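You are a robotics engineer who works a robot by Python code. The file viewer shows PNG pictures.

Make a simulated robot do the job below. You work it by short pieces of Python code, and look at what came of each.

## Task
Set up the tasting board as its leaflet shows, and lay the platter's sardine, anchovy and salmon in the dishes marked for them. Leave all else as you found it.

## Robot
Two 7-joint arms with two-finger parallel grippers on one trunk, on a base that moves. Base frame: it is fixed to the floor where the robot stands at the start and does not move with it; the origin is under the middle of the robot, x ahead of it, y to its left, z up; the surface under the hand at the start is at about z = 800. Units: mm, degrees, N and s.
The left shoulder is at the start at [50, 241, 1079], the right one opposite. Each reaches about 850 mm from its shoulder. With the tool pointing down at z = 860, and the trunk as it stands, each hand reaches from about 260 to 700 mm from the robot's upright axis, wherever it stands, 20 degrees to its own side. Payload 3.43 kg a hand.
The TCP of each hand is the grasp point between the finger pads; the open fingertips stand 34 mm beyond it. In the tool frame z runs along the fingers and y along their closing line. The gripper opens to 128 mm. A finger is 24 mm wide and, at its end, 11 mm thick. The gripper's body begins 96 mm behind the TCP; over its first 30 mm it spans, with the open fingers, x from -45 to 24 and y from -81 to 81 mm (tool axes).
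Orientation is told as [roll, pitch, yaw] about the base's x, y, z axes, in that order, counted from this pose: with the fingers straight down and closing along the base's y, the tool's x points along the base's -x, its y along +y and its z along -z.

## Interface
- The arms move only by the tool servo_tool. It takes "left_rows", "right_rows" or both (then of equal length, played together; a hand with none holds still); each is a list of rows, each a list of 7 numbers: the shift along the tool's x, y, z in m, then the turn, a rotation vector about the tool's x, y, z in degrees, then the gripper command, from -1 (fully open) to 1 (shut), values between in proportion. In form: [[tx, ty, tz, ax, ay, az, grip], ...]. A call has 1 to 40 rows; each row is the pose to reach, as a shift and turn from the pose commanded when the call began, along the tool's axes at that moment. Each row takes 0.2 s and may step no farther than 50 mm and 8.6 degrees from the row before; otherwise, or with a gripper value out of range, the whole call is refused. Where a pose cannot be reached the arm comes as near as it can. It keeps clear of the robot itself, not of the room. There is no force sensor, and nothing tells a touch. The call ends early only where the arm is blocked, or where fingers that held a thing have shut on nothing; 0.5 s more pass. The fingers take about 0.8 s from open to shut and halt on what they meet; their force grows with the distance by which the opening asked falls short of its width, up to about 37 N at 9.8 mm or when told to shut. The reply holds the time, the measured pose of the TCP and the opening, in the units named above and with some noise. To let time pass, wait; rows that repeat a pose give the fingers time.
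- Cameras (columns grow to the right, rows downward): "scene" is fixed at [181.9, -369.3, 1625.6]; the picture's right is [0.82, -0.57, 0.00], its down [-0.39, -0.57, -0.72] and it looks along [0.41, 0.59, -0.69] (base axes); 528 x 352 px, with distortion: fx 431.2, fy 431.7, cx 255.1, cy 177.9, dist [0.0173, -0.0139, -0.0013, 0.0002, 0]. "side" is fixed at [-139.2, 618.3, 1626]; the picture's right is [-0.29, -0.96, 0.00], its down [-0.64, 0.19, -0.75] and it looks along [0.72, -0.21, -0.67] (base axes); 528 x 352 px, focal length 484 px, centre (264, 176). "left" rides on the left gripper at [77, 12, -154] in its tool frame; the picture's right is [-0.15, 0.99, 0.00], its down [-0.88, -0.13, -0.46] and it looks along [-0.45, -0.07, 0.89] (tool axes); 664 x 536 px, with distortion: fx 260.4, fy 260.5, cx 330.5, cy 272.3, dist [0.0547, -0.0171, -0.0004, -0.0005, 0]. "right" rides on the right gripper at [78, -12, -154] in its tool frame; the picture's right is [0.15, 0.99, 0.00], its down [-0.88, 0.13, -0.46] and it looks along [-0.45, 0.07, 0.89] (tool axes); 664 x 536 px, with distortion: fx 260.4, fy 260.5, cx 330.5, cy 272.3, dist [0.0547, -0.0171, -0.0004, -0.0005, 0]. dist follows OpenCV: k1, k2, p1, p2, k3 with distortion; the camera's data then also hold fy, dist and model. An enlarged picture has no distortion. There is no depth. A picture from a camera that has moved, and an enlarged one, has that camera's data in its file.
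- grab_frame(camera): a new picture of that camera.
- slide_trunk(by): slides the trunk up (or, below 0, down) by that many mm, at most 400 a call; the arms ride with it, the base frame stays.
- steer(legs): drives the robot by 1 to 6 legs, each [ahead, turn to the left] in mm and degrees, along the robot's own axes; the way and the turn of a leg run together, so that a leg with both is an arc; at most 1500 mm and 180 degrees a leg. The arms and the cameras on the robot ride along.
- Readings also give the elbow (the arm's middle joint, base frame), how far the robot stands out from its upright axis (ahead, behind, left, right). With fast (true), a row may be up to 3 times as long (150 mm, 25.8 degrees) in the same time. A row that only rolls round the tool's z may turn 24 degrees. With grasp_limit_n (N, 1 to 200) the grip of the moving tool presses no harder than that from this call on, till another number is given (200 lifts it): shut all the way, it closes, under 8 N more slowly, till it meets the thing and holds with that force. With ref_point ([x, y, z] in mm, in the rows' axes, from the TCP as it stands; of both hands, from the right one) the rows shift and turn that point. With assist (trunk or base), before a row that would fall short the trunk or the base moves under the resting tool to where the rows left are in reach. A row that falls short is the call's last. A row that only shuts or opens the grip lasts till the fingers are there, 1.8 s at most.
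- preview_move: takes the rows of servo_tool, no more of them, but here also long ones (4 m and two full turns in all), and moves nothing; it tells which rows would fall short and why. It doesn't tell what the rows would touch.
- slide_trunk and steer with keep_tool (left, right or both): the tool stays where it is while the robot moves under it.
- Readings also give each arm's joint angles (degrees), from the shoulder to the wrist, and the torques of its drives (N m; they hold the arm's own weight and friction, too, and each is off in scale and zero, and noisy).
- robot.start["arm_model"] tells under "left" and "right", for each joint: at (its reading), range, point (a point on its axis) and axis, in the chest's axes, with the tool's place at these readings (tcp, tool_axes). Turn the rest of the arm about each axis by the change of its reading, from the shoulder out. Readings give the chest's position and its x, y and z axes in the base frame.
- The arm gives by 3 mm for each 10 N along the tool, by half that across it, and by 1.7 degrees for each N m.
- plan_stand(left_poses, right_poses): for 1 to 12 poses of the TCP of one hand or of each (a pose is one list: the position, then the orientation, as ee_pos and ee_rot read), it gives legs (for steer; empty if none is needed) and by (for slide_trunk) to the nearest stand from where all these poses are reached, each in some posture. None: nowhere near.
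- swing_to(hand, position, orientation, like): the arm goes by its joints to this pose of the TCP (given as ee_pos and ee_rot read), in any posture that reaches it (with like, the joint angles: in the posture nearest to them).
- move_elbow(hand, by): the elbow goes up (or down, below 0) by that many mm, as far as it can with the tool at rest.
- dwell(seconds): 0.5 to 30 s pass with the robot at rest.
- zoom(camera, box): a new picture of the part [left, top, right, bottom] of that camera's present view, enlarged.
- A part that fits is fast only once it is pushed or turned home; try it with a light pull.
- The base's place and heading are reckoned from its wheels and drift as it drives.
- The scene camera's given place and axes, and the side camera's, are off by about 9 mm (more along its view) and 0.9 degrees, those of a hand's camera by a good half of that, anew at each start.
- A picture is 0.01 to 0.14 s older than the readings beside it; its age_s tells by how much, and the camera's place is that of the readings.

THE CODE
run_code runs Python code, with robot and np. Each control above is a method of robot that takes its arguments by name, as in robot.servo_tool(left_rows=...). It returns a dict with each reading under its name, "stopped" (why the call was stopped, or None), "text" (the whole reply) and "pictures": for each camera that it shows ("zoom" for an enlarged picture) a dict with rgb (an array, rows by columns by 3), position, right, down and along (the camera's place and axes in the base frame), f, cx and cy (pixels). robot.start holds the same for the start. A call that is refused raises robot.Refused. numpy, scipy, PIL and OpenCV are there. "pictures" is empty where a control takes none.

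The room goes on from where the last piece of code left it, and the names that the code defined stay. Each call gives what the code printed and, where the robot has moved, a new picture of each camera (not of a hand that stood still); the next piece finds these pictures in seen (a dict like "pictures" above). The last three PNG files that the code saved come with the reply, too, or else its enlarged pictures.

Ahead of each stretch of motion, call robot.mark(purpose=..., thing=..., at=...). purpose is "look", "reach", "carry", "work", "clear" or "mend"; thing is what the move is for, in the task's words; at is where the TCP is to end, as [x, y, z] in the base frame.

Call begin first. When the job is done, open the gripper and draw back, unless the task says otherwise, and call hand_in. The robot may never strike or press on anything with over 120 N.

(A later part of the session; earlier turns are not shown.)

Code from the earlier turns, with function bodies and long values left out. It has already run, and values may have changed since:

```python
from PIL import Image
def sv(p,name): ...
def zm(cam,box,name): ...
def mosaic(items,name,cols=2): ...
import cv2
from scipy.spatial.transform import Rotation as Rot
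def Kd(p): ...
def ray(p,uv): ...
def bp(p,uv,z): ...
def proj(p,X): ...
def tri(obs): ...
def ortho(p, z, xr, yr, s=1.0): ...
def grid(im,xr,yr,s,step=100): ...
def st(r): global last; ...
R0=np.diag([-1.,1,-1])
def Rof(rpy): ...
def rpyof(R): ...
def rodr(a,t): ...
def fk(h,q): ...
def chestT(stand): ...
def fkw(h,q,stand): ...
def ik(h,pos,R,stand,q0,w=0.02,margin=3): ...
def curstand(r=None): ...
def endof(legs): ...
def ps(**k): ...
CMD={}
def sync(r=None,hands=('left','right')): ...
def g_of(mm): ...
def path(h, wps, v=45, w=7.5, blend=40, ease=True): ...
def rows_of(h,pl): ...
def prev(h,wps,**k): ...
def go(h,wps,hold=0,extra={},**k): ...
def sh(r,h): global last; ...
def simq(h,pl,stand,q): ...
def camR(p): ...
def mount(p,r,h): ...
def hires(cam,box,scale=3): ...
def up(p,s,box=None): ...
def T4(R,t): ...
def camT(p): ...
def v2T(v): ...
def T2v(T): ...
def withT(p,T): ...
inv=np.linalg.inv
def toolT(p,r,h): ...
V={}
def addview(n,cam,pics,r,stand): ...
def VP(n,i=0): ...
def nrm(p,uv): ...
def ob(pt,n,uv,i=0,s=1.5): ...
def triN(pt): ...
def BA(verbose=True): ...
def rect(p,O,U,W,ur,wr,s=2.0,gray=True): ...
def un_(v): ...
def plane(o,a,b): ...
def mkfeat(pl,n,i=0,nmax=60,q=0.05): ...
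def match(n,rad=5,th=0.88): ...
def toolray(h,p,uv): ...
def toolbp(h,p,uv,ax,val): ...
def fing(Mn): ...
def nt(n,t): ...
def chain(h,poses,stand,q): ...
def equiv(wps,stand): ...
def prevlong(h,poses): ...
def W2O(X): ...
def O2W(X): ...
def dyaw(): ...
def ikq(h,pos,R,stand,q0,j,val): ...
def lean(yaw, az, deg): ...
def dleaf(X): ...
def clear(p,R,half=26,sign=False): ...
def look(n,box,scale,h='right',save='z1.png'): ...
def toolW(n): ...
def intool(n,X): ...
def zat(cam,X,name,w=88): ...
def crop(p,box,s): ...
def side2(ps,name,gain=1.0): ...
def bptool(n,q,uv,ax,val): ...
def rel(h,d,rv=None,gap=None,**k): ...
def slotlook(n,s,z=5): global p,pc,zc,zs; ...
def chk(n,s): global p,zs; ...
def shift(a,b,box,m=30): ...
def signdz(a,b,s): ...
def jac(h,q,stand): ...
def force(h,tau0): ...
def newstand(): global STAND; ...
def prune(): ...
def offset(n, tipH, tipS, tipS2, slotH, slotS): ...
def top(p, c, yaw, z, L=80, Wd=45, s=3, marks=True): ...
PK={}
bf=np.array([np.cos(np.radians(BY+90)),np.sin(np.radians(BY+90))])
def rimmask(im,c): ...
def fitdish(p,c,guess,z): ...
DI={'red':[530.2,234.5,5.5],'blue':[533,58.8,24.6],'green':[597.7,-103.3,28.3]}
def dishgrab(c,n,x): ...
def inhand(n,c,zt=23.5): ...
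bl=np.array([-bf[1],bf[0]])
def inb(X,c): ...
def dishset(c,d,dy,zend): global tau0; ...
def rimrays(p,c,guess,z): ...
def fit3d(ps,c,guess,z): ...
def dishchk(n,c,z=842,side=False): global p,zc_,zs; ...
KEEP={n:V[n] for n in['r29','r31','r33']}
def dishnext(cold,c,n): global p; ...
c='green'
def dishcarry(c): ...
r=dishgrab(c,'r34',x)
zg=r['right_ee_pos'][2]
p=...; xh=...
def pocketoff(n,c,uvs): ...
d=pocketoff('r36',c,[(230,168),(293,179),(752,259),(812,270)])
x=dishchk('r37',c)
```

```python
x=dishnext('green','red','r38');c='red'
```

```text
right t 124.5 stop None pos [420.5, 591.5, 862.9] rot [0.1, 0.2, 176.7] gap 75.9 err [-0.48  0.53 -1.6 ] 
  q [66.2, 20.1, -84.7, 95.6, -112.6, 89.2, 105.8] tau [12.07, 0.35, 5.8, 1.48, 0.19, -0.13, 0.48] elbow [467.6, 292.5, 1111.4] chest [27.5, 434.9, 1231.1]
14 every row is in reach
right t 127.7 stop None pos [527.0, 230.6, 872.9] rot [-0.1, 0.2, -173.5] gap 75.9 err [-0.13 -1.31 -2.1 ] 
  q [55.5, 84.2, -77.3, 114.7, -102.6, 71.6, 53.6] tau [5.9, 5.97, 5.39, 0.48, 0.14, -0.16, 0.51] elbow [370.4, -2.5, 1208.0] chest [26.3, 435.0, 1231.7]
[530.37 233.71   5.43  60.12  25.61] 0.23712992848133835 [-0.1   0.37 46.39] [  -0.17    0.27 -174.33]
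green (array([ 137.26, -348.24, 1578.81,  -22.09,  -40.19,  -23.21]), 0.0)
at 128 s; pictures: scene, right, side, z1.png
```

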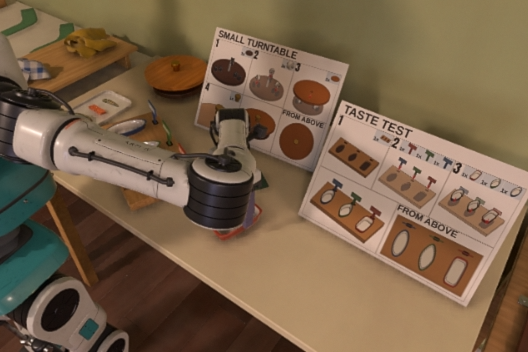

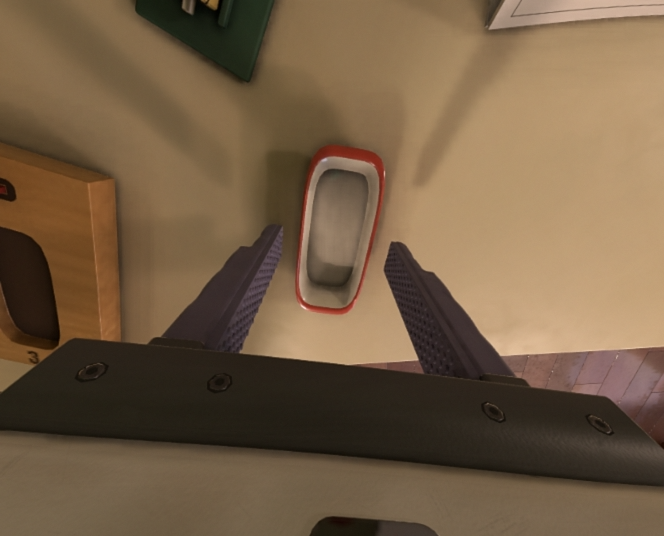

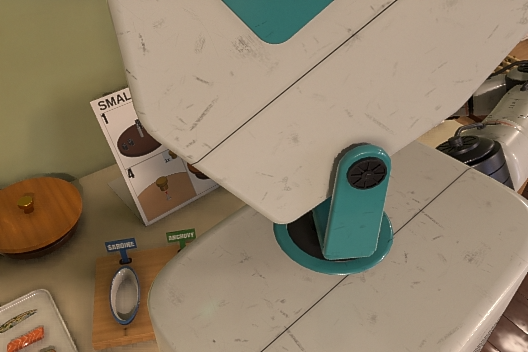

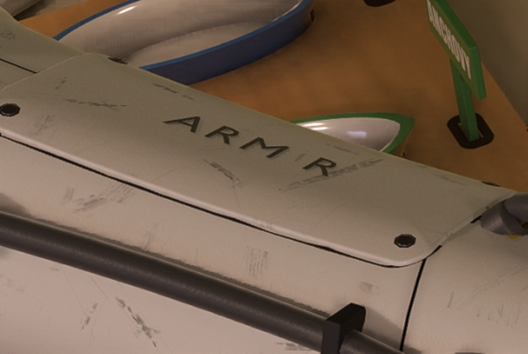

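```python
r=dishgrab(c,'r38',x);zg=r['right_ee_pos'][2]
p=look('r39',[230,110,440,350],3,save=None);xh=inhand('r39',c,zg-826.5)
if 48<r['right_finger_gap']<60:
    dishcarry(c)
    p=look('r40',[240,60,440,340],3);xh=inhand('r40',c,zg-826.5)
    zc_=zat('scene',[*PK[c][:2],845],'z2.png',66)
    print(proj(p,[[*(np.array(PK[c][:2])+bf*87.9+bl*s*7.2),826] for s in(1,-1)]),rpyof(toolW('r40')[:3,:3])[2]-180-PK[c][2])
```

```text
right t 128.7 stop None pos [524.9, 230.3, 849.7] rot [-0.1, 0.0, -173.6] gap 67.8 err [-2.18 -1.23 -0.8 ] 
  q [53.1, 82.4, -78.7, 112.6, -104.7, 68.5, 53.9] tau [6.63, 6.79, 5.56, 0.66, 0.18, -0.15, 0.48] elbow [371.4, -1.7, 1198.7] chest [26.2, 435.0, 1231.7]
right t 129.9 stop None pos [525.0, 230.3, 849.9] rot [-0.1, 0.1, -173.6] gap 56.5 err [-2.08 -1.23 -0.6 ] 
  q [53.1, 82.5, -78.7, 112.6, -104.7, 68.5, 53.9] tau [6.09, 6.35, 5.48, 0.3, 0.2, -0.16, 0.46] elbow [368.6, -1.9, 1199.3] chest [26.2, 435.0, 1231.7]
dish in hand (ahead,left,yaw,a,b) [ 0.06  0.13 -0.3  60.54 25.81] 0.2
12 every row is in reach
right t 132.8 stop None pos [414.3, 471.4, 885.2] rot [0.1, 0.0, 176.8] gap 56.5 err [0.67 0.15 0.2 ] 
  q [63.1, 42.2, -82.1, 119.6, -112.3, 90.7, 107.0] tau [9.62, 1.77, 5.53, 1.65, 0.14, -0.14, 0.49] elbow [465.9, 176.5, 1126.3] chest [26.3, 435.0, 1231.7]
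dish in hand (ahead,left,yaw,a,b) [-0.    0.24 -0.37 60.49 25.94] 0.24
[[347.34 142.21]
 [412.1  153.52]] 0.10331569781394023
at 133 s; pictures: scene, right, side, z1.png, z2.png
```

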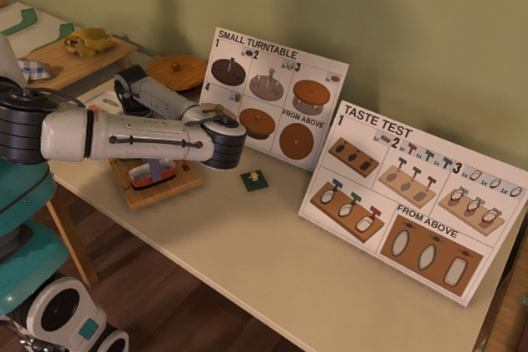

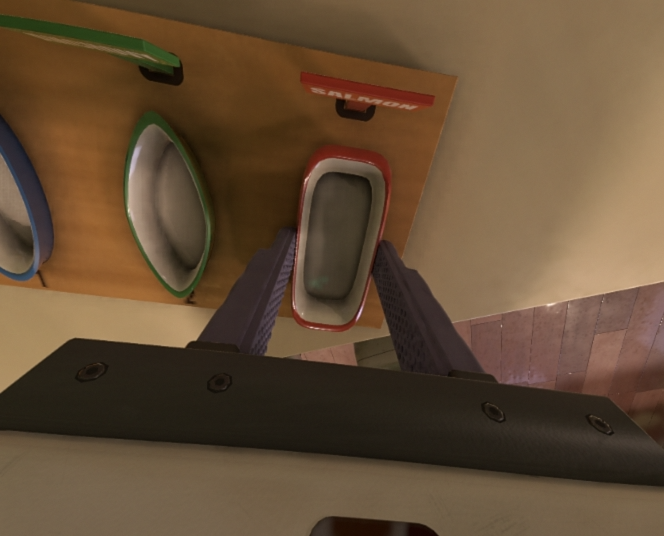

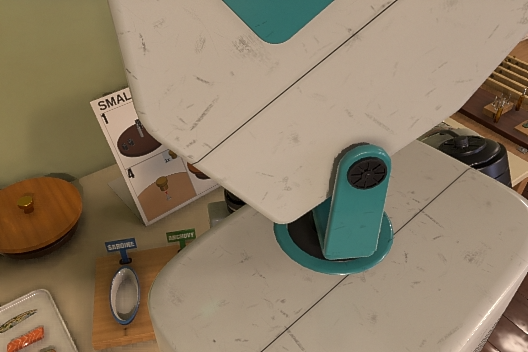

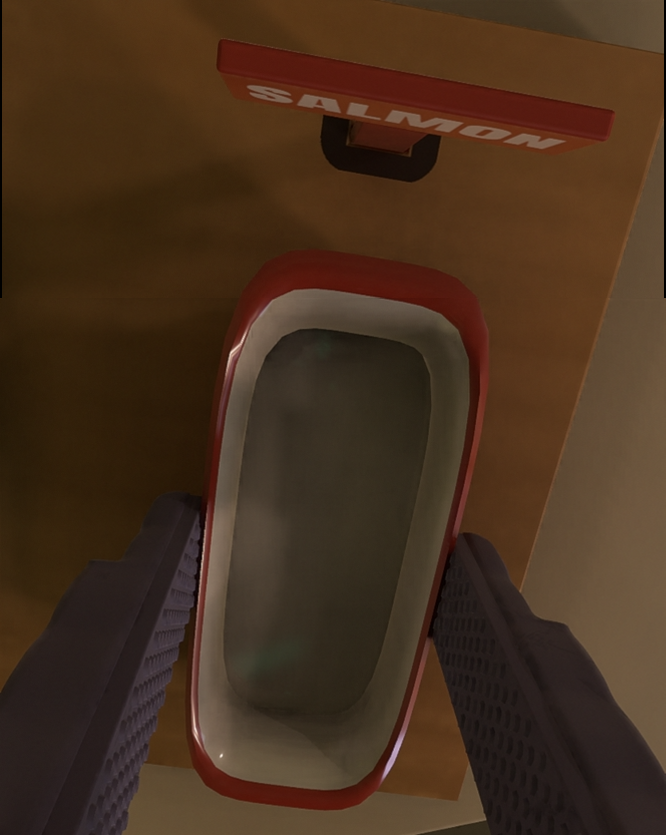

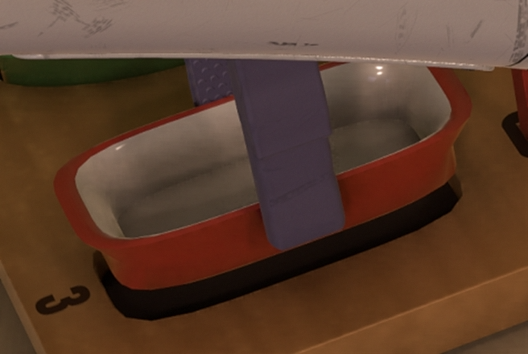

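```python
d=pocketoff('r40',c,[(346,145),(411,156)]);print(d)
dishset(c,np.clip(d,-1.5,1.5)+[0.1,0],0.25,862)
x=dishchk('r41',c)
```

```text
[array([87.34,  7.4 ]), array([87.41, -7.06])] pocket [-0.52  0.17] dish bottom [0.1  0.02]
[-0.63  0.15]
right t 134.7 stop None pos [413.5, 471.5, 863.5] rot [0.0, 0.1, 176.8] gap 56.5 err [0.38 0.07 1.5 ] 
  q [61.1, 41.9, -83.4, 118.0, -115.0, 88.5, 106.3] tau [8.1, 0.94, 4.24, 0.51, 0.13, -0.37, 0.41] elbow [463.4, 178.2, 1119.1] chest [25.9, 434.8, 1231.8]
force [ 0.36  2.67 -7.22]
[421.07 476.35 841.18  -0.3    0.05  -4.21] 0.34 [ 0.32 -0.31]
at 135 s; pictures: scene, right, side, z1.png
```

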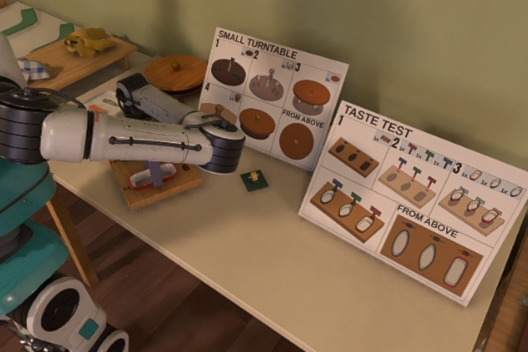

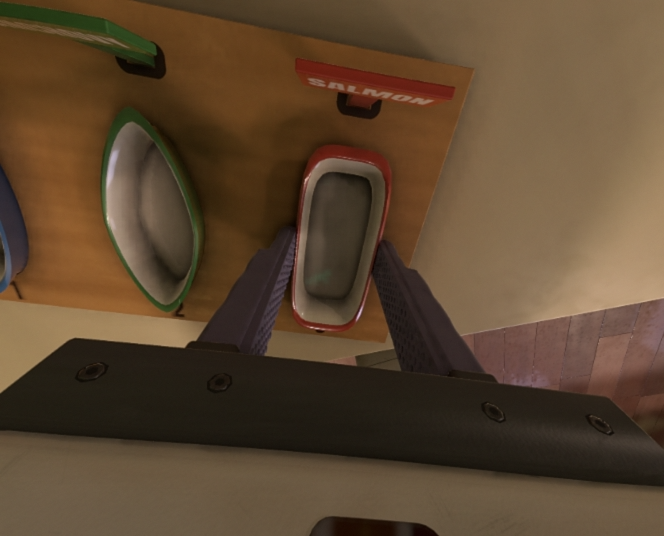

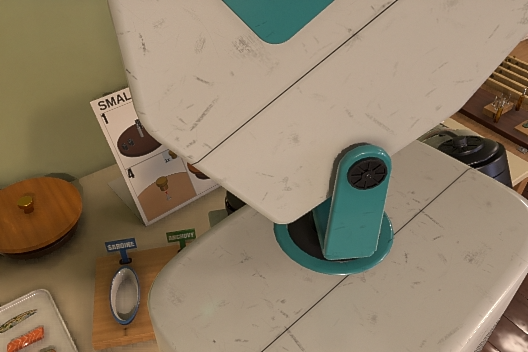

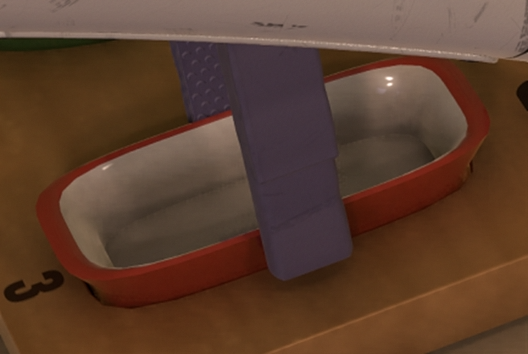

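```python
va=withT(KEEP['r33']['pics'][1],KEEP['r33']['T']);vb=VP('side',3);vc=VP('l26')
cP=[420,900]
Image.fromarray(np.hstack([top(v,cP,20,808,L=95,Wd=55,s=4) for v in(va,vb,vc)])).save('z1.png')
q=VP('r41')
Image.fromarray(np.hstack([top(withT(V[n]['pics'][0],V[n]['T']),PK[k],PK[k][2],817,L=70,Wd=35,s=3) for n,k in(('r33','blue'),('r37','green'),('r41','red'))])).save('z2.png')
```

```text
at 135 s; pictures: z1.png, z2.png
```

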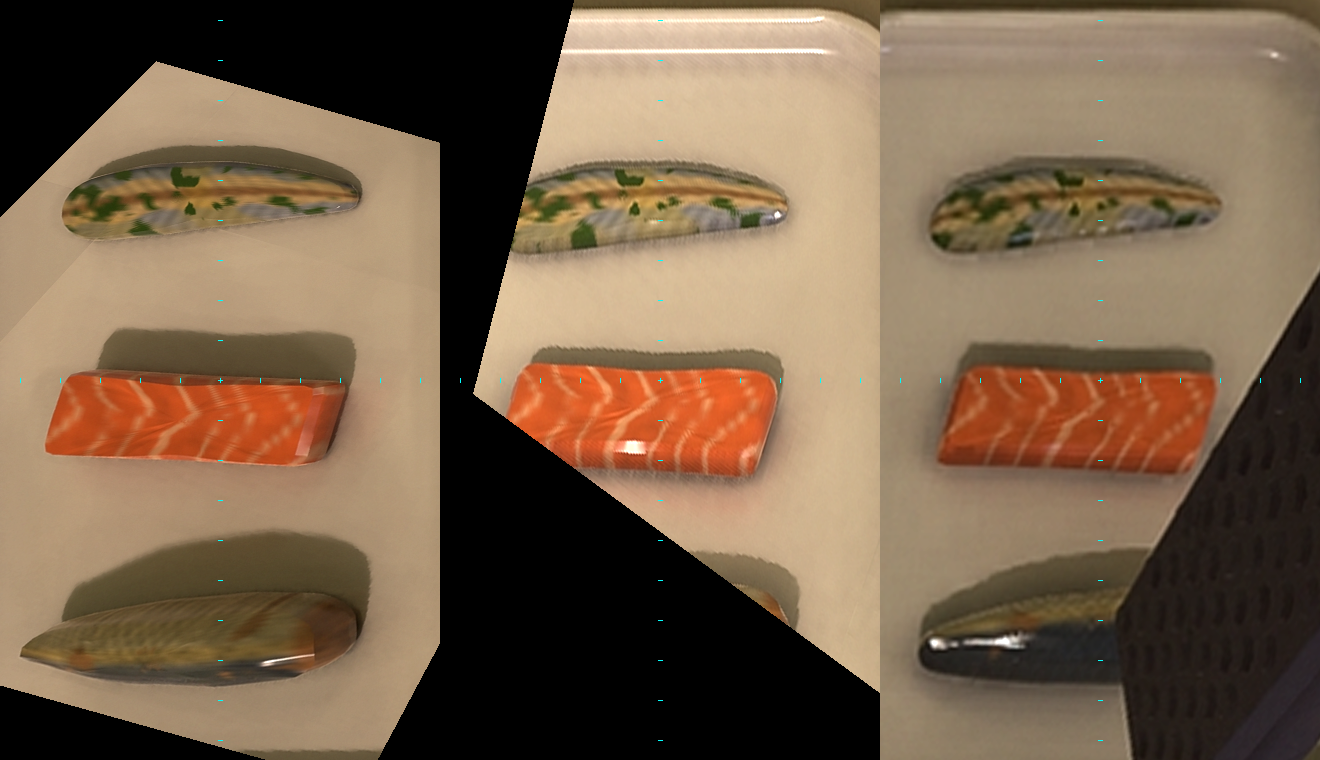

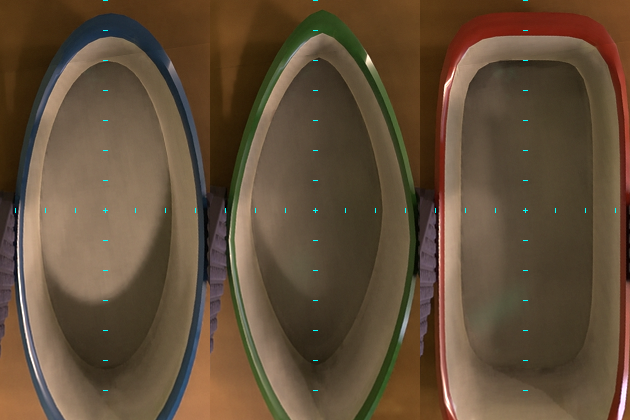

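```python
def tp(v,uv,c=cP,yaw=20,z=808,L=95,Wd=55,s=4):
    a=np.radians(yaw);F=np.array([np.cos(a),np.sin(a),0]);Lf=np.array([-np.sin(a),np.cos(a),0])
    X=np.array([*c[:2],z])-Lf*(uv[0]/s-Wd)-F*(uv[1]/s-L);return (v,proj(v,X)[0]) if v is not None else X
print('shadow',tri([tp(va,(354,340)),tp(vb,(342,356)),tp(vc,(332,354))]),tri([tp(va,(113,331)),tp(vb,(100,348)),tp(vc,(88,344))]))
print('anch top',tri([tp(va,(190,208)),tp(vb,(195,208)),tp(vc,(194,209))]))
print('salmon top',tri([tp(va,(166,413)),tp(vb,(196,403)),tp(vc,(178,404))]))
vs=VP('scene',3)
print('sardine tail',tri([tp(va,(22,654)),tp(vc,(40,652))]))
FI={'sardine':[*tp(None,(197,640))[:2],-66.5],'anchovy':[*tp(None,(197,205))[:2],-64],'salmon':[*tp(None,(200,418))[:2],-71.5]};print(FI)
# finger outer profile
pf=VP('r7');print([toolbp('right',pf,uv,0,10)[1:] for uv in[(215,315),(195,320),(184,336),(178,372),(163,405),(125,407)]])
sA=curstand();q0=np.array(last['left_joint angles'])
g=W2O([*FI['sardine'][:2],985])
for yaw in(-66,114):
  qq,e=ikq('left',g,Rof([0,0,yaw]),sA,np.array([70,50,80,85,105,-90,-60. if yaw<0 else 110]),0,78);print(qq,e)
  for u in np.linspace(0,1,6):
    p_,R,pts=fkw('left',q0+(qq-q0)*u,sA);print(p_,rpyof(R),pts[3])
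  yy=-3 if yaw<0 else 177
  chain('left',[([*g[:2],838],[0,0,yaw]),(W2O([*PK['blue'][:2],870]),[0,0,yy]),(W2O([*FI['anchovy'][:2],838]),[0,0,yaw]),(W2O([*PK['green'][:2],870]),[0,0,yy]),(W2O([*PK['red'][:2],853]),[0,0,yy-90])],sA,qq)
```

```text
shadow (array([439.35, 875.17, 803.38]), [0.168435034917346, 0.3248743502585397, 0.2026405345461858]) (array([420.56, 933.56, 803.41]), [0.3465753463003687, 0.8164275773526247, 0.5504723253413725])
anch top (array([457.88, 920.72, 808.51]), [0.4045799588847645, 0.31678930611682216, 0.2729514182717526])
salmon top (array([409.84, 905.74, 810.74]), [1.2164538522359187, 3.112052837373799, 2.342356480367359])
sardine tail (array([340.22, 919.86, 810.16]), [1.0050343005096778, 1.0050343005094147])
{'sardine': [np.float64(356.95336382479337), np.float64(883.1719232533505), -66.5], 'anchovy': [np.float64(459.1449363352609), np.float64(920.366613840017), -64], 'salmon': [np.float64(409.36281938590554), np.float64(901.4492717423357), -71.5]}
[array([-22.91,  38.89]), array([-26.08,  34.67]), array([-27.01,  25.8 ]), array([-26.08,   9.42]), array([-26.66,  -3.85]), array([-31.71,  -6.32])]
[ 78.    46.15 -75.44  95.73  82.29 -96.59 -45.83] 2.3898781589210207e-13
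[ 139.45  952.85 1117.68] [-0.01  0.01 27.94] [-160.11  941.45 1330.69]
[ 136.54  975.79 1074.71] [-7.42 -2.45 19.85] [-176.19  950.01 1264.19]
[ 167.09  968.56 1025.91] [-12.59  -6.04   5.51] [-152.54  960.51 1202.83]
[222.99 939.49 990.38] [-12.68  -9.77 -14.83] [ -95.91  969.78 1163.88]
[286.37 903.08 976.55] [ -7.    -9.38 -39.93] [ -20.18  972.38 1158.54]
[344.31 877.96 984.96] [  0.   0. -66.] [  57.48  962.26 1189.16]
[344. 878. 838.] [0, 0, -66] [ 65.  43. -82.  88.  72. -80. -49.] e 0.0 elb [  58.  948. 1132.] d 466
[428. 712. 870.] [0, 0, -3] [ 65.  17. -77.  81.  66. -91.  31.] e 0.0 elb [ 168.  863. 1108.] d 489
[446. 917. 838.] [0, 0, -66] [ 69.  23. -79.  50.  74. -80. -67.] e 0.0 elb [ 152.  892. 1132.] d 569
[421. 593. 870.] [0, 0, -3] [ 62.   3. -78.  82.  61. -95.  43.] e 0.0 elb [ 202.  798. 1089.] d 487
[414. 472. 853.] [0, 0, -93] [ 66. -14. -91.  72.  67. -87. -35.] e 0.0 elb [ 240.  717. 1113.] d 518
[ 78.    46.15 -75.44  95.74  82.3  -96.59 134.17] 3.7137076131043733e-13
[ 139.45  952.85 1117.68] [-0.01  0.01 27.94] [-160.11  941.45 1330.69]
[ 136.55  975.79 1074.71] [-7.45  2.36 55.54] [-176.19  950.01 1264.2 ]
[ 167.1   968.56 1025.91] [-9.76 10.   75.98] [-152.55  960.51 1202.83]
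[222.99 939.49 990.39] [-5.62 14.96 91.35] [ -95.92  969.79 1163.89]
[286.37 903.08 976.56] [  0.09  11.68 103.51] [ -20.2   972.39 1158.55]
[344.31 877.96 984.96] [ -0.  -0. 114.] [  57.45  962.27 1189.16]
[344. 878. 838.] [0, 0, 114] [ 65.  43. -82.  88.  72. -80. 131.] e 0.0 elb [  58.  948. 1132.] d 466
[428. 712. 870.] [0, 0, 177] [  30.  -20.  -11.   81.  -13. -112.  164.] e 15.5 elb [151. 650. 990.] d 490
[446. 917. 838.] [0, 0, 114] [ 49.   1.  -4.  50.   4. -99.  89.] e 6.3 elb [ 175.  789. 1044.] d 569
[421. 593. 870.] [0, 0, 177] [  21.  -20.  -25.   90.   -6. -112.  169.] e 50.7 elb [116. 627. 969.] d 459
[414. 472. 853.] [0, 0, 87] [  41.  -19.  -62.   72.   29. -106.  128.] e 23.9 elb [ 186.  657. 1022.] d 518
at 135 s; pictures: none, as the robot has not moved
```

```python
p0,Rc=CMD['right']
robot.mark(purpose='clear',thing='red dish',at=[485,195,1020])
r=go('right',[(p0+[0,0,3],None,76)],hold=3)
r=go('right',[([p0[0],p0[1],950],None,None),([485,195,1020],None,None)])
g=W2O([*FI['sardine'][:2],985]);Rr=Rof([0,0,FI['sardine'][2]+dyaw()])
robot.mark(purpose='reach',thing='sardine',at=[float(g[0]),float(g[1]),841])
qq,e=ikq('left',g,Rr,curstand(),np.array([78,46,-75,95,82,-96,-46.]),0,78)
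r=robot.swing_to(hand='left',position=g.tolist(),orientation=rpyof(Rr).tolist(),like=qq.tolist())
CMD['left']=(g,Rr);sh(r,'left')
p=look('l42',[250,130,470,300],3,h='left',save=None)
Image.fromarray(np.hstack([top(v,cP,20,808,L=95,Wd=55,s=4) for v in(p,)])).save('z1.png')
```

```text
right t 135.6 stop None pos [413.5, 471.5, 863.4] rot [0.0, 0.1, 176.8] gap 76.2 err [ 0.38  0.07 -1.6 ] 
  q [61.1, 41.9, -83.4, 118.0, -115.0, 88.6, 106.3] tau [9.97, 1.09, 5.2, 1.71, 0.2, -0.13, 0.48] elbow [463.4, 178.2, 1119.1] chest [26.2, 435.0, 1231.7]
right t 138.2 stop None pos [484.3, 195.2, 1021.5] rot [-0.2, 0.1, 176.8] gap 76.2 err [-0.7  0.2  1.5] 
  q [70.3, 100.3, -67.1, 127.7, -85.2, 90.5, 59.2] tau [3.11, 3.44, 5.57, -1.06, 0.11, -0.07, 0.5] elbow [298.6, -38.0, 1251.7] chest [26.2, 435.1, 1231.6]
left t 141.4 stop None pos [344.8, 878.2, 989.2] rot [-0.1, 0.1, -65.6] gap 128.0 err [0.49 0.24 4.24] 
  q [76.6, 45.9, -73.1, 95.9, 81.4, -98.1, -45.6] tau [15.57, 1.25, 7.15, 0.9, -0.1, 0.0, -0.06] elbow [58.5, 961.6, 1186.8] chest [26.1, 435.1, 1231.5]
at 141 s; pictures: scene, right, left, side, z1.png
```

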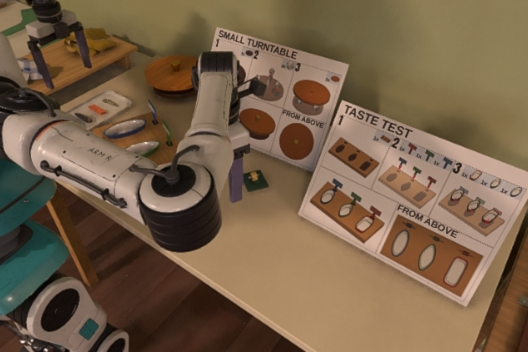

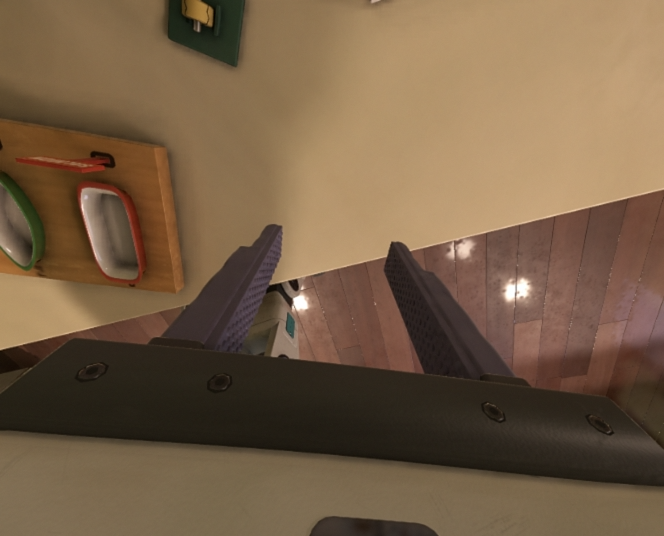

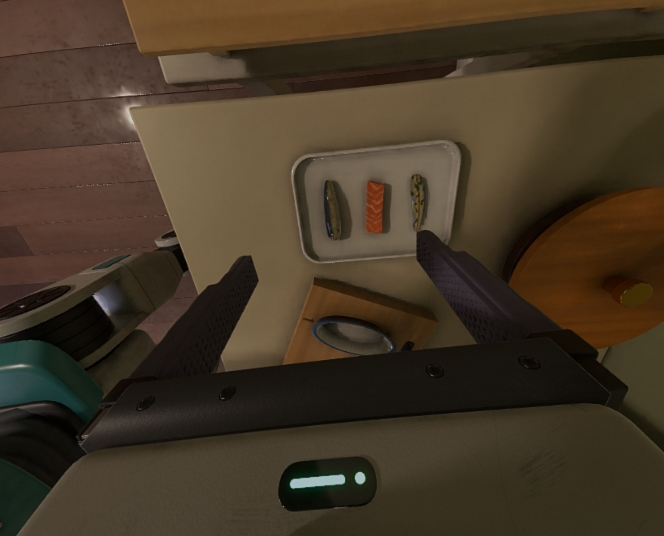

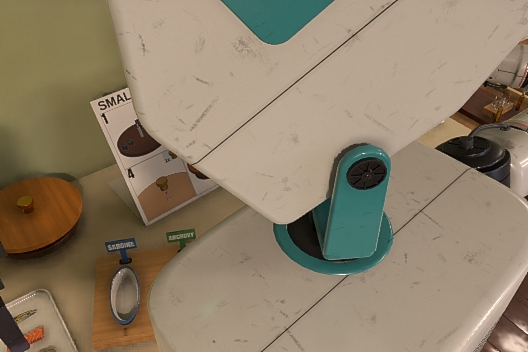

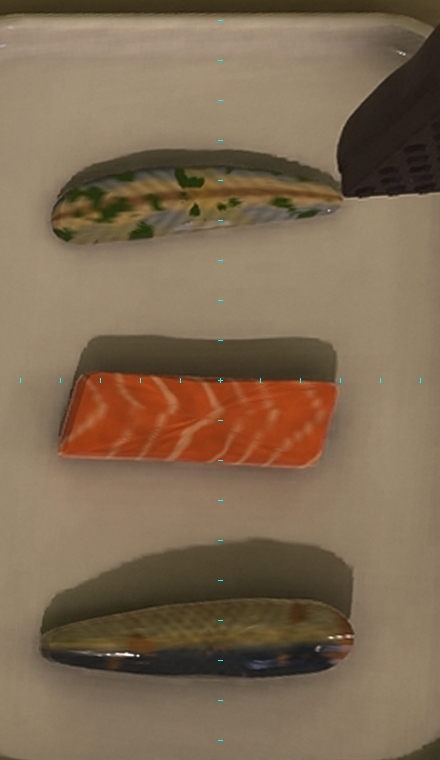

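```python
FI={'sardine':[*tp(None,(205,639))[:2],-67.5],'anchovy':[*tp(None,(197,203))[:2],-65],'salmon':[*tp(None,(199,419))[:2],-72]}
sync(hands=['left'])
f='sardine';g=W2O([*FI[f][:2],870])
r=go('left',[(g,[0,0,FI[f][2]+dyaw()],32)],v=28)
p=look('l43',[255,150,421,310],4,h='left',save=None)
def tips(n,half): return [(toolW(n)@[x,y*half,34,1])[:3] for x in(-12,12) for y in(-1,1)]
def draw(q,Xs):
    q=dict(q);im=np.asarray(q['rgb']).astype('uint8').copy()
    for u,v in proj(q,Xs): cv2.drawMarker(im,(int(round(u)),int(round(v))),(0,255,255),cv2.MARKER_CROSS,7,1)
    q['rgb']=im;return q
Tl=toolW('l43');zc_=zat('scene',Tl[:3,3]-[0,0,45],None,56)
side2([dict(rgb=top(p,Tl[:2,3],rpyof(Tl[:3,:3])[2],810,L=55,Wd=55,s=4)),draw(zc_,tips('l43',17))],'z1.png',1.2)
```

```text
left t 143.6 stop None pos [346.8, 874.4, 869.9] rot [-0.1, -0.2, -66.8] gap 31.9 err [ 1.55 -1.77 -0.06] 
  q [65.1, 43.7, -77.3, 90.7, 72.3, -85.3, -48.9] tau [15.75, 1.68, 7.12, 1.59, -0.04, 0.14, -0.05] elbow [56.4, 950.1, 1134.3] chest [26.2, 435.0, 1231.4]
at 144 s; pictures: scene, left, side, z1.png
```

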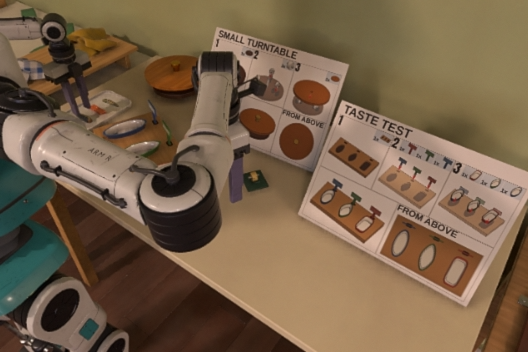

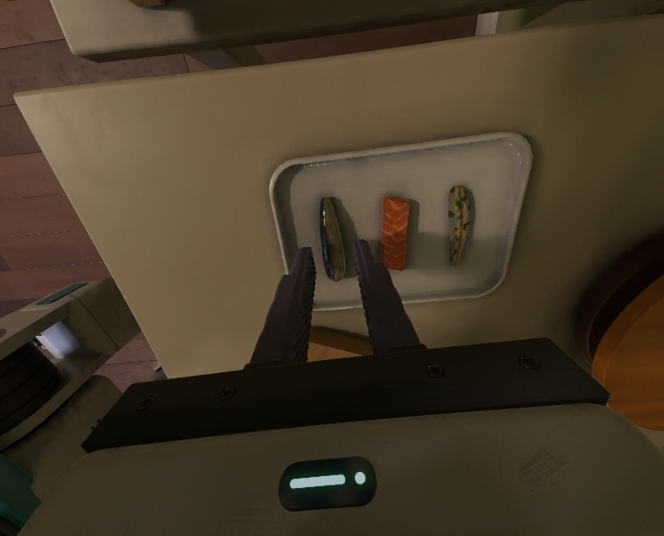

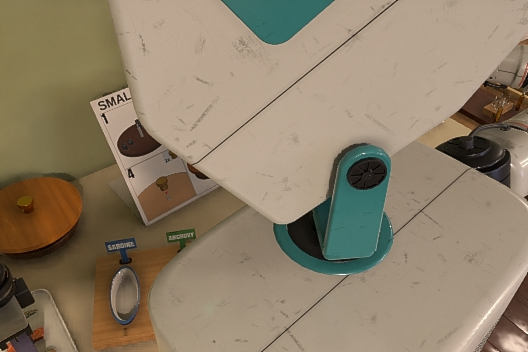

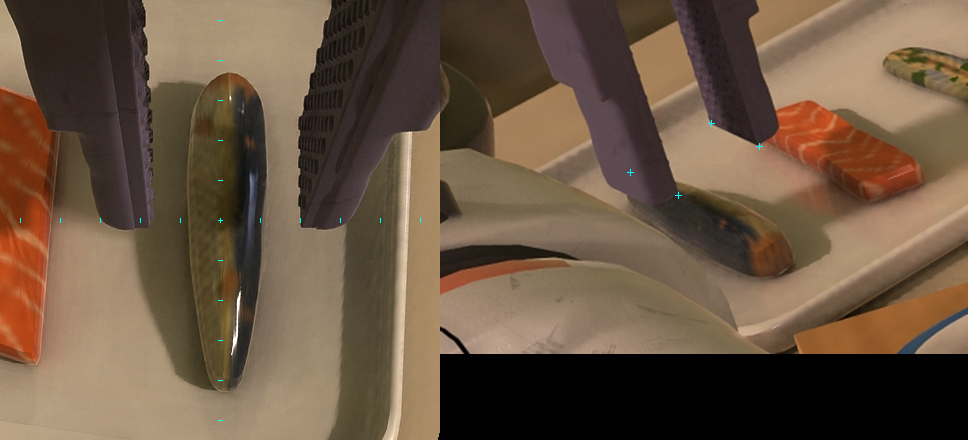

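```python
def hv(yaw): a=np.radians(yaw);return np.array([np.cos(a),np.sin(a),0]),np.array([-np.sin(a),np.cos(a),0])
def fishview(n,z,X=None,cams=('scene',),half=None):
    global p
    p=look(n,[255,150,421,330],4,h='left',save=None);Tl=toolW(n)
    ims=[dict(rgb=top(p,Tl[:2,3],rpyof(Tl[:3,:3])[2],z,L=70,Wd=40,s=3))]
    for cam in cams: ims.append(zat(cam,Tl[:3,3]-[0,0,35],None,60 if cam=='scene' else 110))
    side2(ims,'z1.png',1.2);print('tool',Tl[:3,3],rpyof(Tl[:3,:3]))
F_,L_=hv(FI[f][2]);p0,Rc=CMD['left'];g=p0-L_*1.6;g[2]=841
r=go('left',[(g,None,None)],v=14)
r=go('left',[(None,None,0)],hold=1,extra=dict(grasp_limit_n=4))
fishview('l44',810)
```

```text
left t 144.7 stop None pos [343.6, 875.3, 839.3] rot [-0.2, -0.2, -66.8] gap 31.9 err [-0.18 -0.25 -1.7 ] 
  q [63.3, 43.2, -79.8, 88.8, 71.0, -81.4, -49.3] tau [15.58, 1.97, 7.23, 2.02, -0.09, 0.19, -0.04] elbow [54.1, 950.1, 1129.9] chest [27.1, 435.4, 1231.4]
left t 146.5 stop None pos [343.7, 875.1, 839.6] rot [-0.1, -0.2, -66.8] gap 14.2 err [-0.08 -0.45 -1.4 ] 
  q [63.3, 43.2, -79.8, 88.9, 71.0, -81.4, -49.3] tau [15.67, 2.26, 6.85, 1.82, 0.02, 0.08, -0.03] elbow [54.1, 950.1, 1129.9] chest [27.1, 435.3, 1231.4]
tool [355.6  880.75 839.88] [ -0.08  -0.12 -67.67]
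at 147 s; pictures: scene, left, side, z1.png
```

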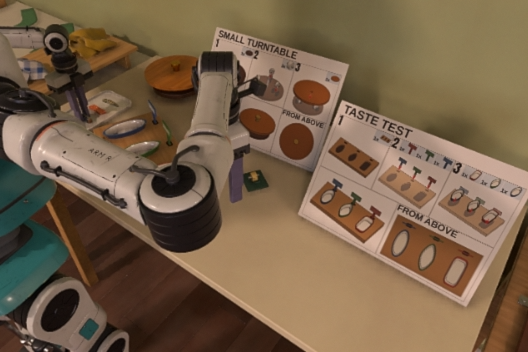

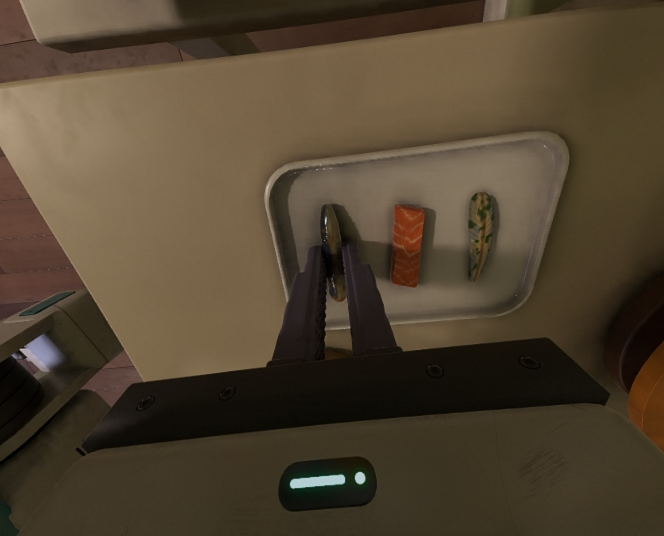

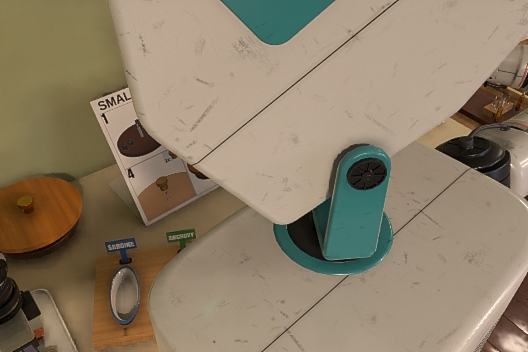

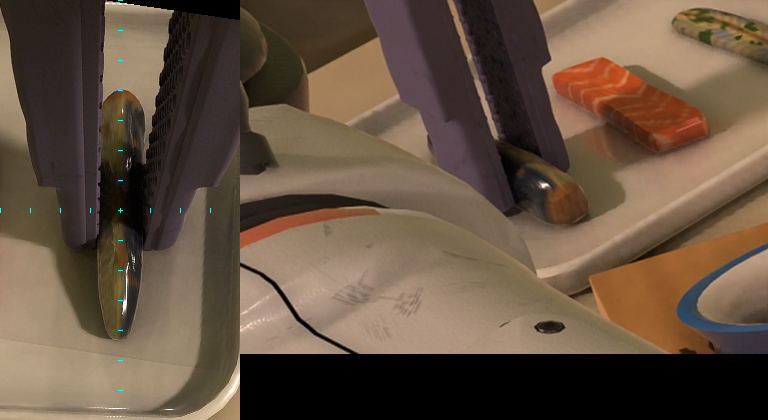

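```python
def fishcarry(f,c,ahead=0,dy=0,zt=884):
    g=CMD['left'][0];t=W2O([*(np.array(PK[c][:2])+bf*ahead),zt]);ty=PK[c][2]+dyaw()+dy
    robot.mark(purpose='carry',thing=f,at=[float(t[0]),float(t[1]),855])
    wp=[([*g[:2],890],None,None),([t[0]-8,t[1]+20,920],[0,0,ty],None),([*t[:2],900],None,None),(t,None,None)]
    r=prev('left',wp+[([*t[:2],852],None,None)],v=32,w=7)
    if 'every row' in r['text']: return go('left',wp,v=32,w=7)
c='blue';fishcarry(f,c,ahead=0)
fishview('l45',841,cams=('scene','side'))
x,e=fitdish(p,c,PK[c],841);print(x,e,intool('l45',[*x[:2],841]),intool('l45',[*PK[c][:2],841]))
```

```text
15 every row is in reach
left t 149.8 stop None pos [427.1, 710.6, 883.6] rot [0.1, -0.3, -3.7] gap 14.1 err [-0.79 -1.54 -0.37] 
  q [65.2, 17.1, -75.5, 83.2, 65.6, -93.3, 30.8] tau [16.92, 0.28, 6.54, 2.69, -0.1, 0.18, -0.02] elbow [167.5, 864.1, 1111.8] chest [27.2, 434.7, 1231.7]
tool [437.31 714.75 883.82] [ 0.08 -0.22 -4.5 ]
[437.65 715.31  -4.25  60.42  25.89] 0.06883031901071404 [-0.13  0.53 42.82] [-0.49  1.39 42.82]
at 150 s; pictures: scene, left, side, z1.png
```

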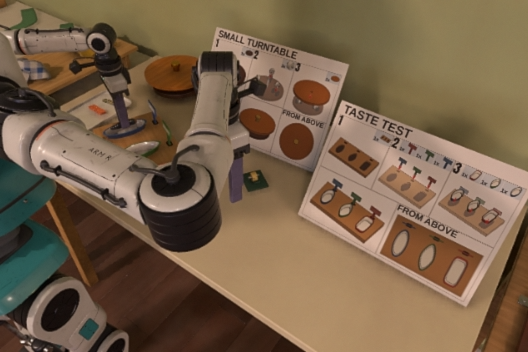

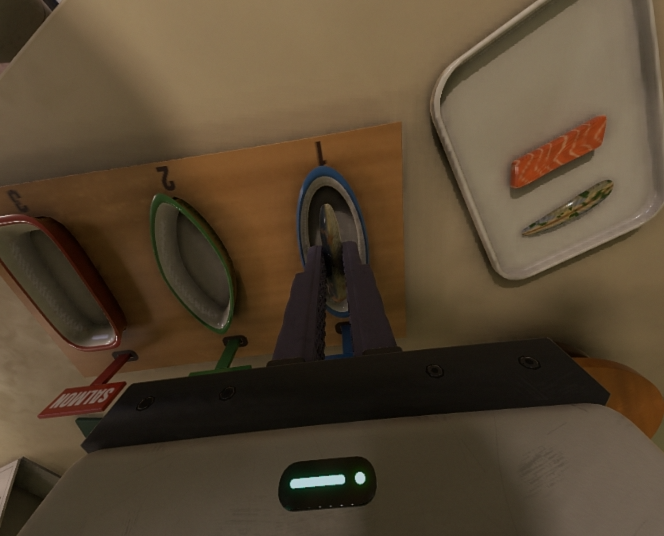

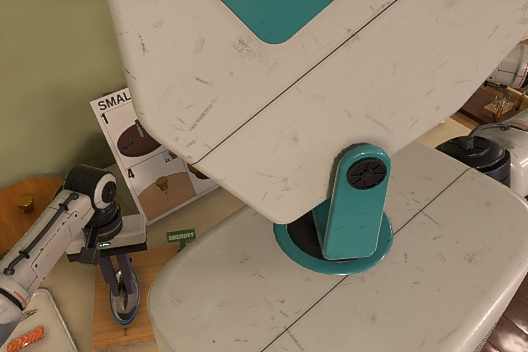

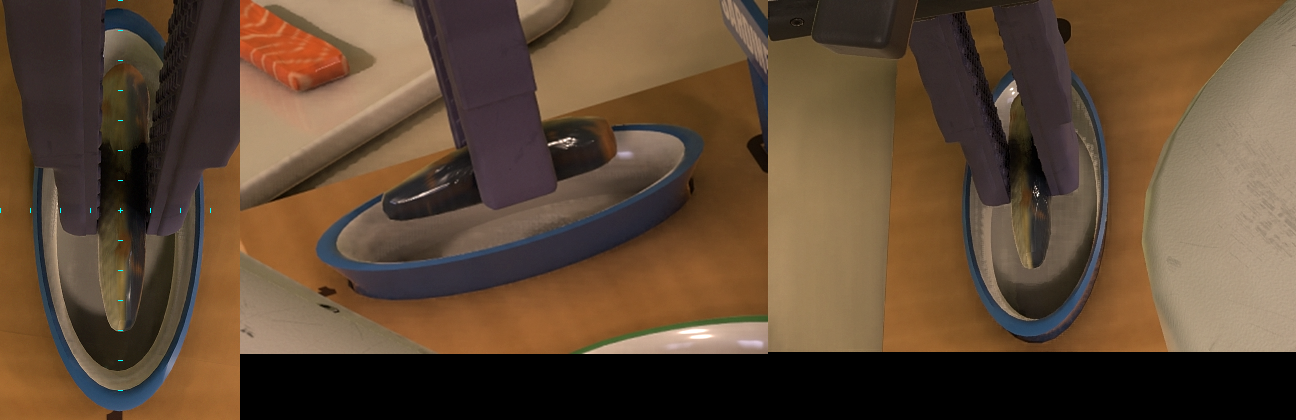

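```python
p0,Rc=CMD['left'];t=p0+Rc@[-0.8,0.5,0];t[2]=856.5
tau0=np.array(last['left_joint torques'])
r=go('left',[(t,None,None)],v=8)
print(force('left',tau0))
robot.mark(purpose='clear',thing=f,at=[float(t[0]),float(t[1]),900])
r=go('left',[(None,None,18.5)],hold=2)
fishview('l46',825,cams=('scene','side'))
```

```text
left t 151.0 stop None pos [427.8, 712.0, 856.4] rot [0.1, -0.3, -3.7] gap 14.1 err [-0.92 -0.59 -0.1 ] 
  q [63.0, 16.6, -76.7, 80.7, 63.6, -90.3, 29.4] tau [16.77, -0.17, 6.41, 2.65, -0.05, 0.13, -0.07] elbow [166.7, 860.2, 1097.7] chest [27.1, 434.7, 1231.7]
[ 0.19 -0.56 -0.41]
left t 152.1 stop None pos [427.7, 712.0, 856.2] rot [-0.1, -0.2, -3.3] gap 18.3 err [-1.02 -0.59 -0.3 ] 
  q [62.9, 16.6, -76.6, 80.7, 63.6, -90.3, 29.7] tau [17.52, -0.22, 6.77, 2.51, -0.06, 0.08, -0.03] elbow [163.1, 860.7, 1097.7] chest [27.1, 434.7, 1231.7]
tool [437.78 715.97 856.18] [-0.04 -0.14 -4.21]
at 152 s; pictures: scene, left, side, z1.png
```

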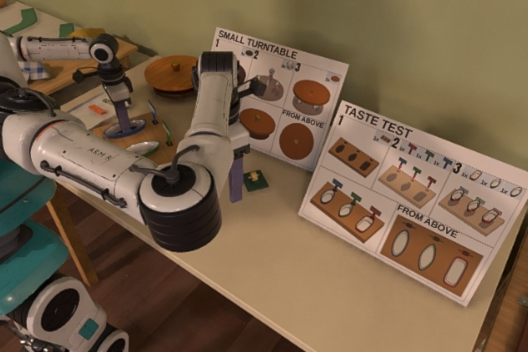

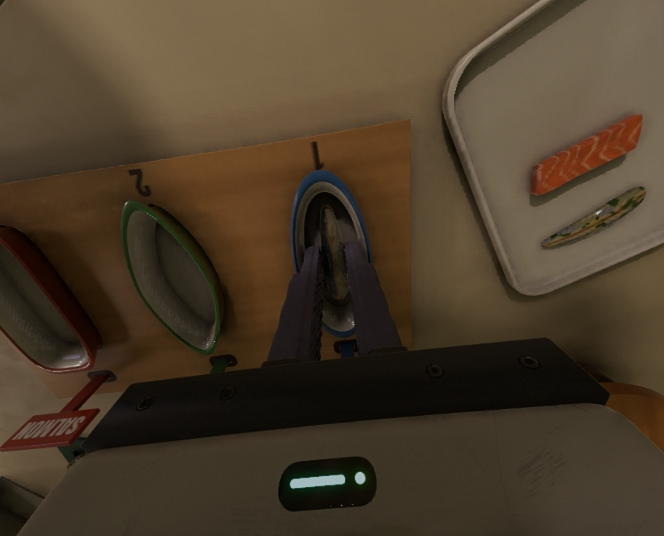

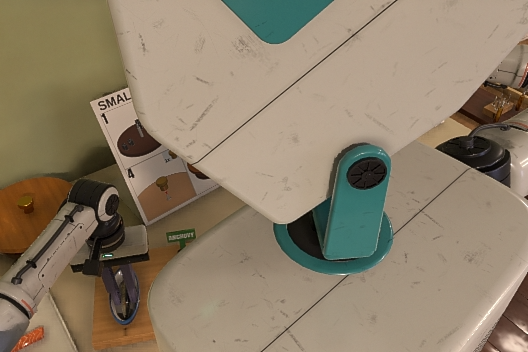

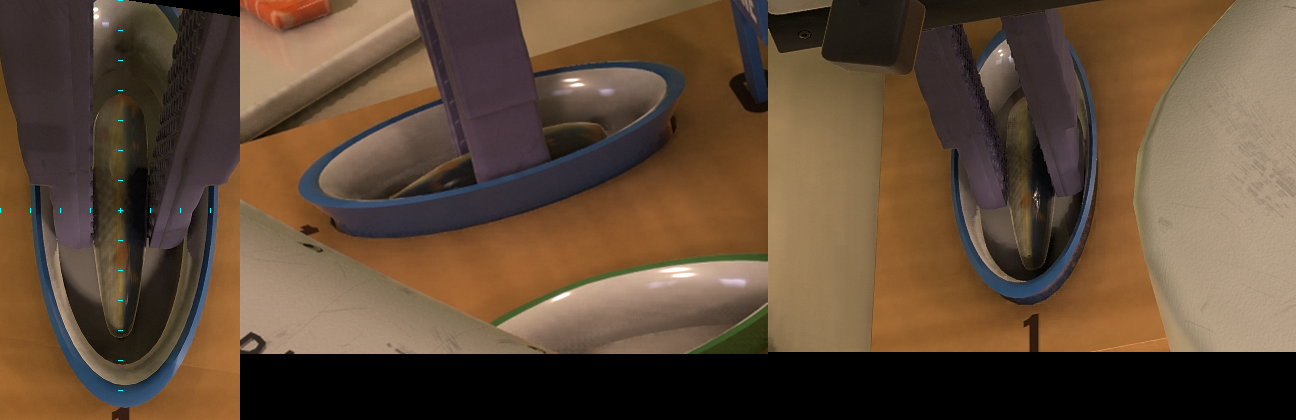

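```python
r=go('left',[([*t[:2],866],None,None),([*t[:2],872],None,22),([*t[:2],886],None,30)],v=6,blend=0,ease=False)
f='anchovy';g=W2O([*FI[f][:2],860])
robot.mark(purpose='reach',thing=f,at=[float(g[0]),float(g[1]),839])
r=go('left',[([*t[:2],915],None,32),([g[0]-5,g[1]-30,910],[0,0,FI[f][2]+dyaw()],None),([*g[:2],885],None,None),(g,None,None)],v=35)
fishview('l47',806.5)
Image.fromarray(np.hstack([top(p,toolW('l47')[:2,3],rpyof(toolW('l47')[:3,:3])[2],806.5,L=44,Wd=30,s=4),zat('side',[*PK['blue'][:2],835],None,110)['rgb'][:352]])).save('z2.png')
```

```text
left t 153.5 stop None pos [427.8, 712.6, 885.0] rot [0.0, -0.3, -3.3] gap 25.3 err [-0.92  0.01 -1.  ] 
  q [66.0, 17.2, -76.1, 82.9, 66.3, -92.8, 31.0] tau [17.51, -0.8, 7.05, 2.82, 0.0, 0.03, 0.01] elbow [167.9, 865.2, 1111.7] chest [26.7, 435.1, 1231.9]
left t 156.5 stop None pos [448.0, 915.9, 859.9] rot [0.2, 0.0, -64.4] gap 25.8 err [ 1.59 -0.93 -0.05] 
  q [70.4, 24.6, -77.4, 53.7, 73.2, -82.6, -64.1] tau [16.71, 0.63, 3.88, 0.92, -0.08, 0.23, -0.05] elbow [148.3, 899.7, 1137.3] chest [26.5, 434.0, 1231.5]
tool [460.95 920.07 860.17] [  0.27   0.   -65.26]
at 157 s; pictures: scene, left, side, z1.png, z2.png
```

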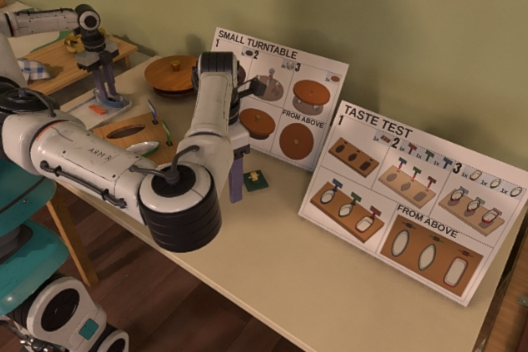

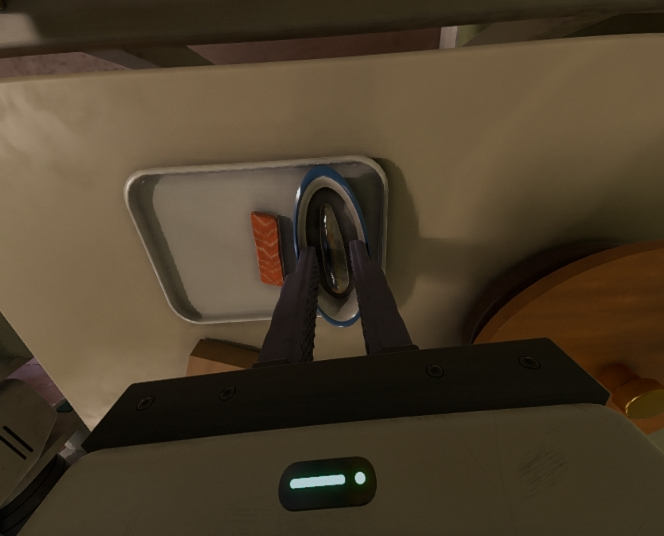

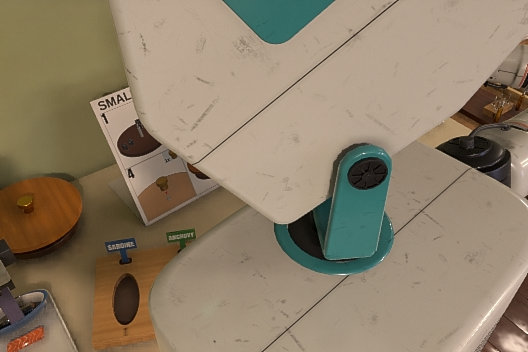

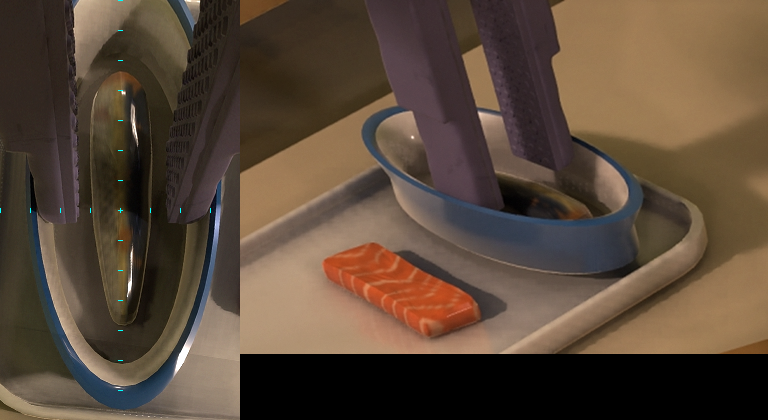

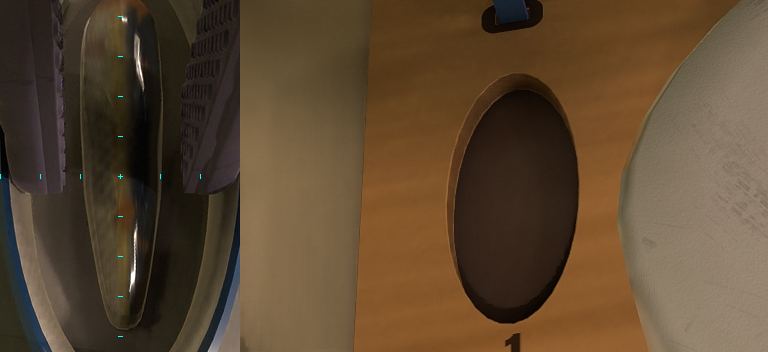

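```python
c='blue';Tl=toolW('l47')
zc_=zat('scene',Tl[:3,3]-[0,0,35],None,60);zs=zat('side',Tl[:3,3]-[0,0,35],None,88)
x3,e=fit3d([p,zc_],c,[*Tl[:2,3],-65.3],838);print(x3,e)
Td=T4(Rot.from_euler('xyz',x3[3:],degrees=True).as_matrix(),x3[:3]);Hd=inv(Tl)@Td
print('in hand',Hd[:3,3],Rot.from_matrix(R0@Hd[:3,:3]).as_euler('xyz',degrees=True),'bottom',(Td@[0,0,-27.4,1])[:3])
side2([zc_,zs],'z1.png',1.3)
```

```text
[460.65 921.37 833.02  -0.63   0.03 -64.96] 0.19
in hand [ 1.3   0.14 27.14] [-0.9   0.03  0.3 ] bottom [460.37 921.25 805.62]
at 159 s; pictures: z1.png
```

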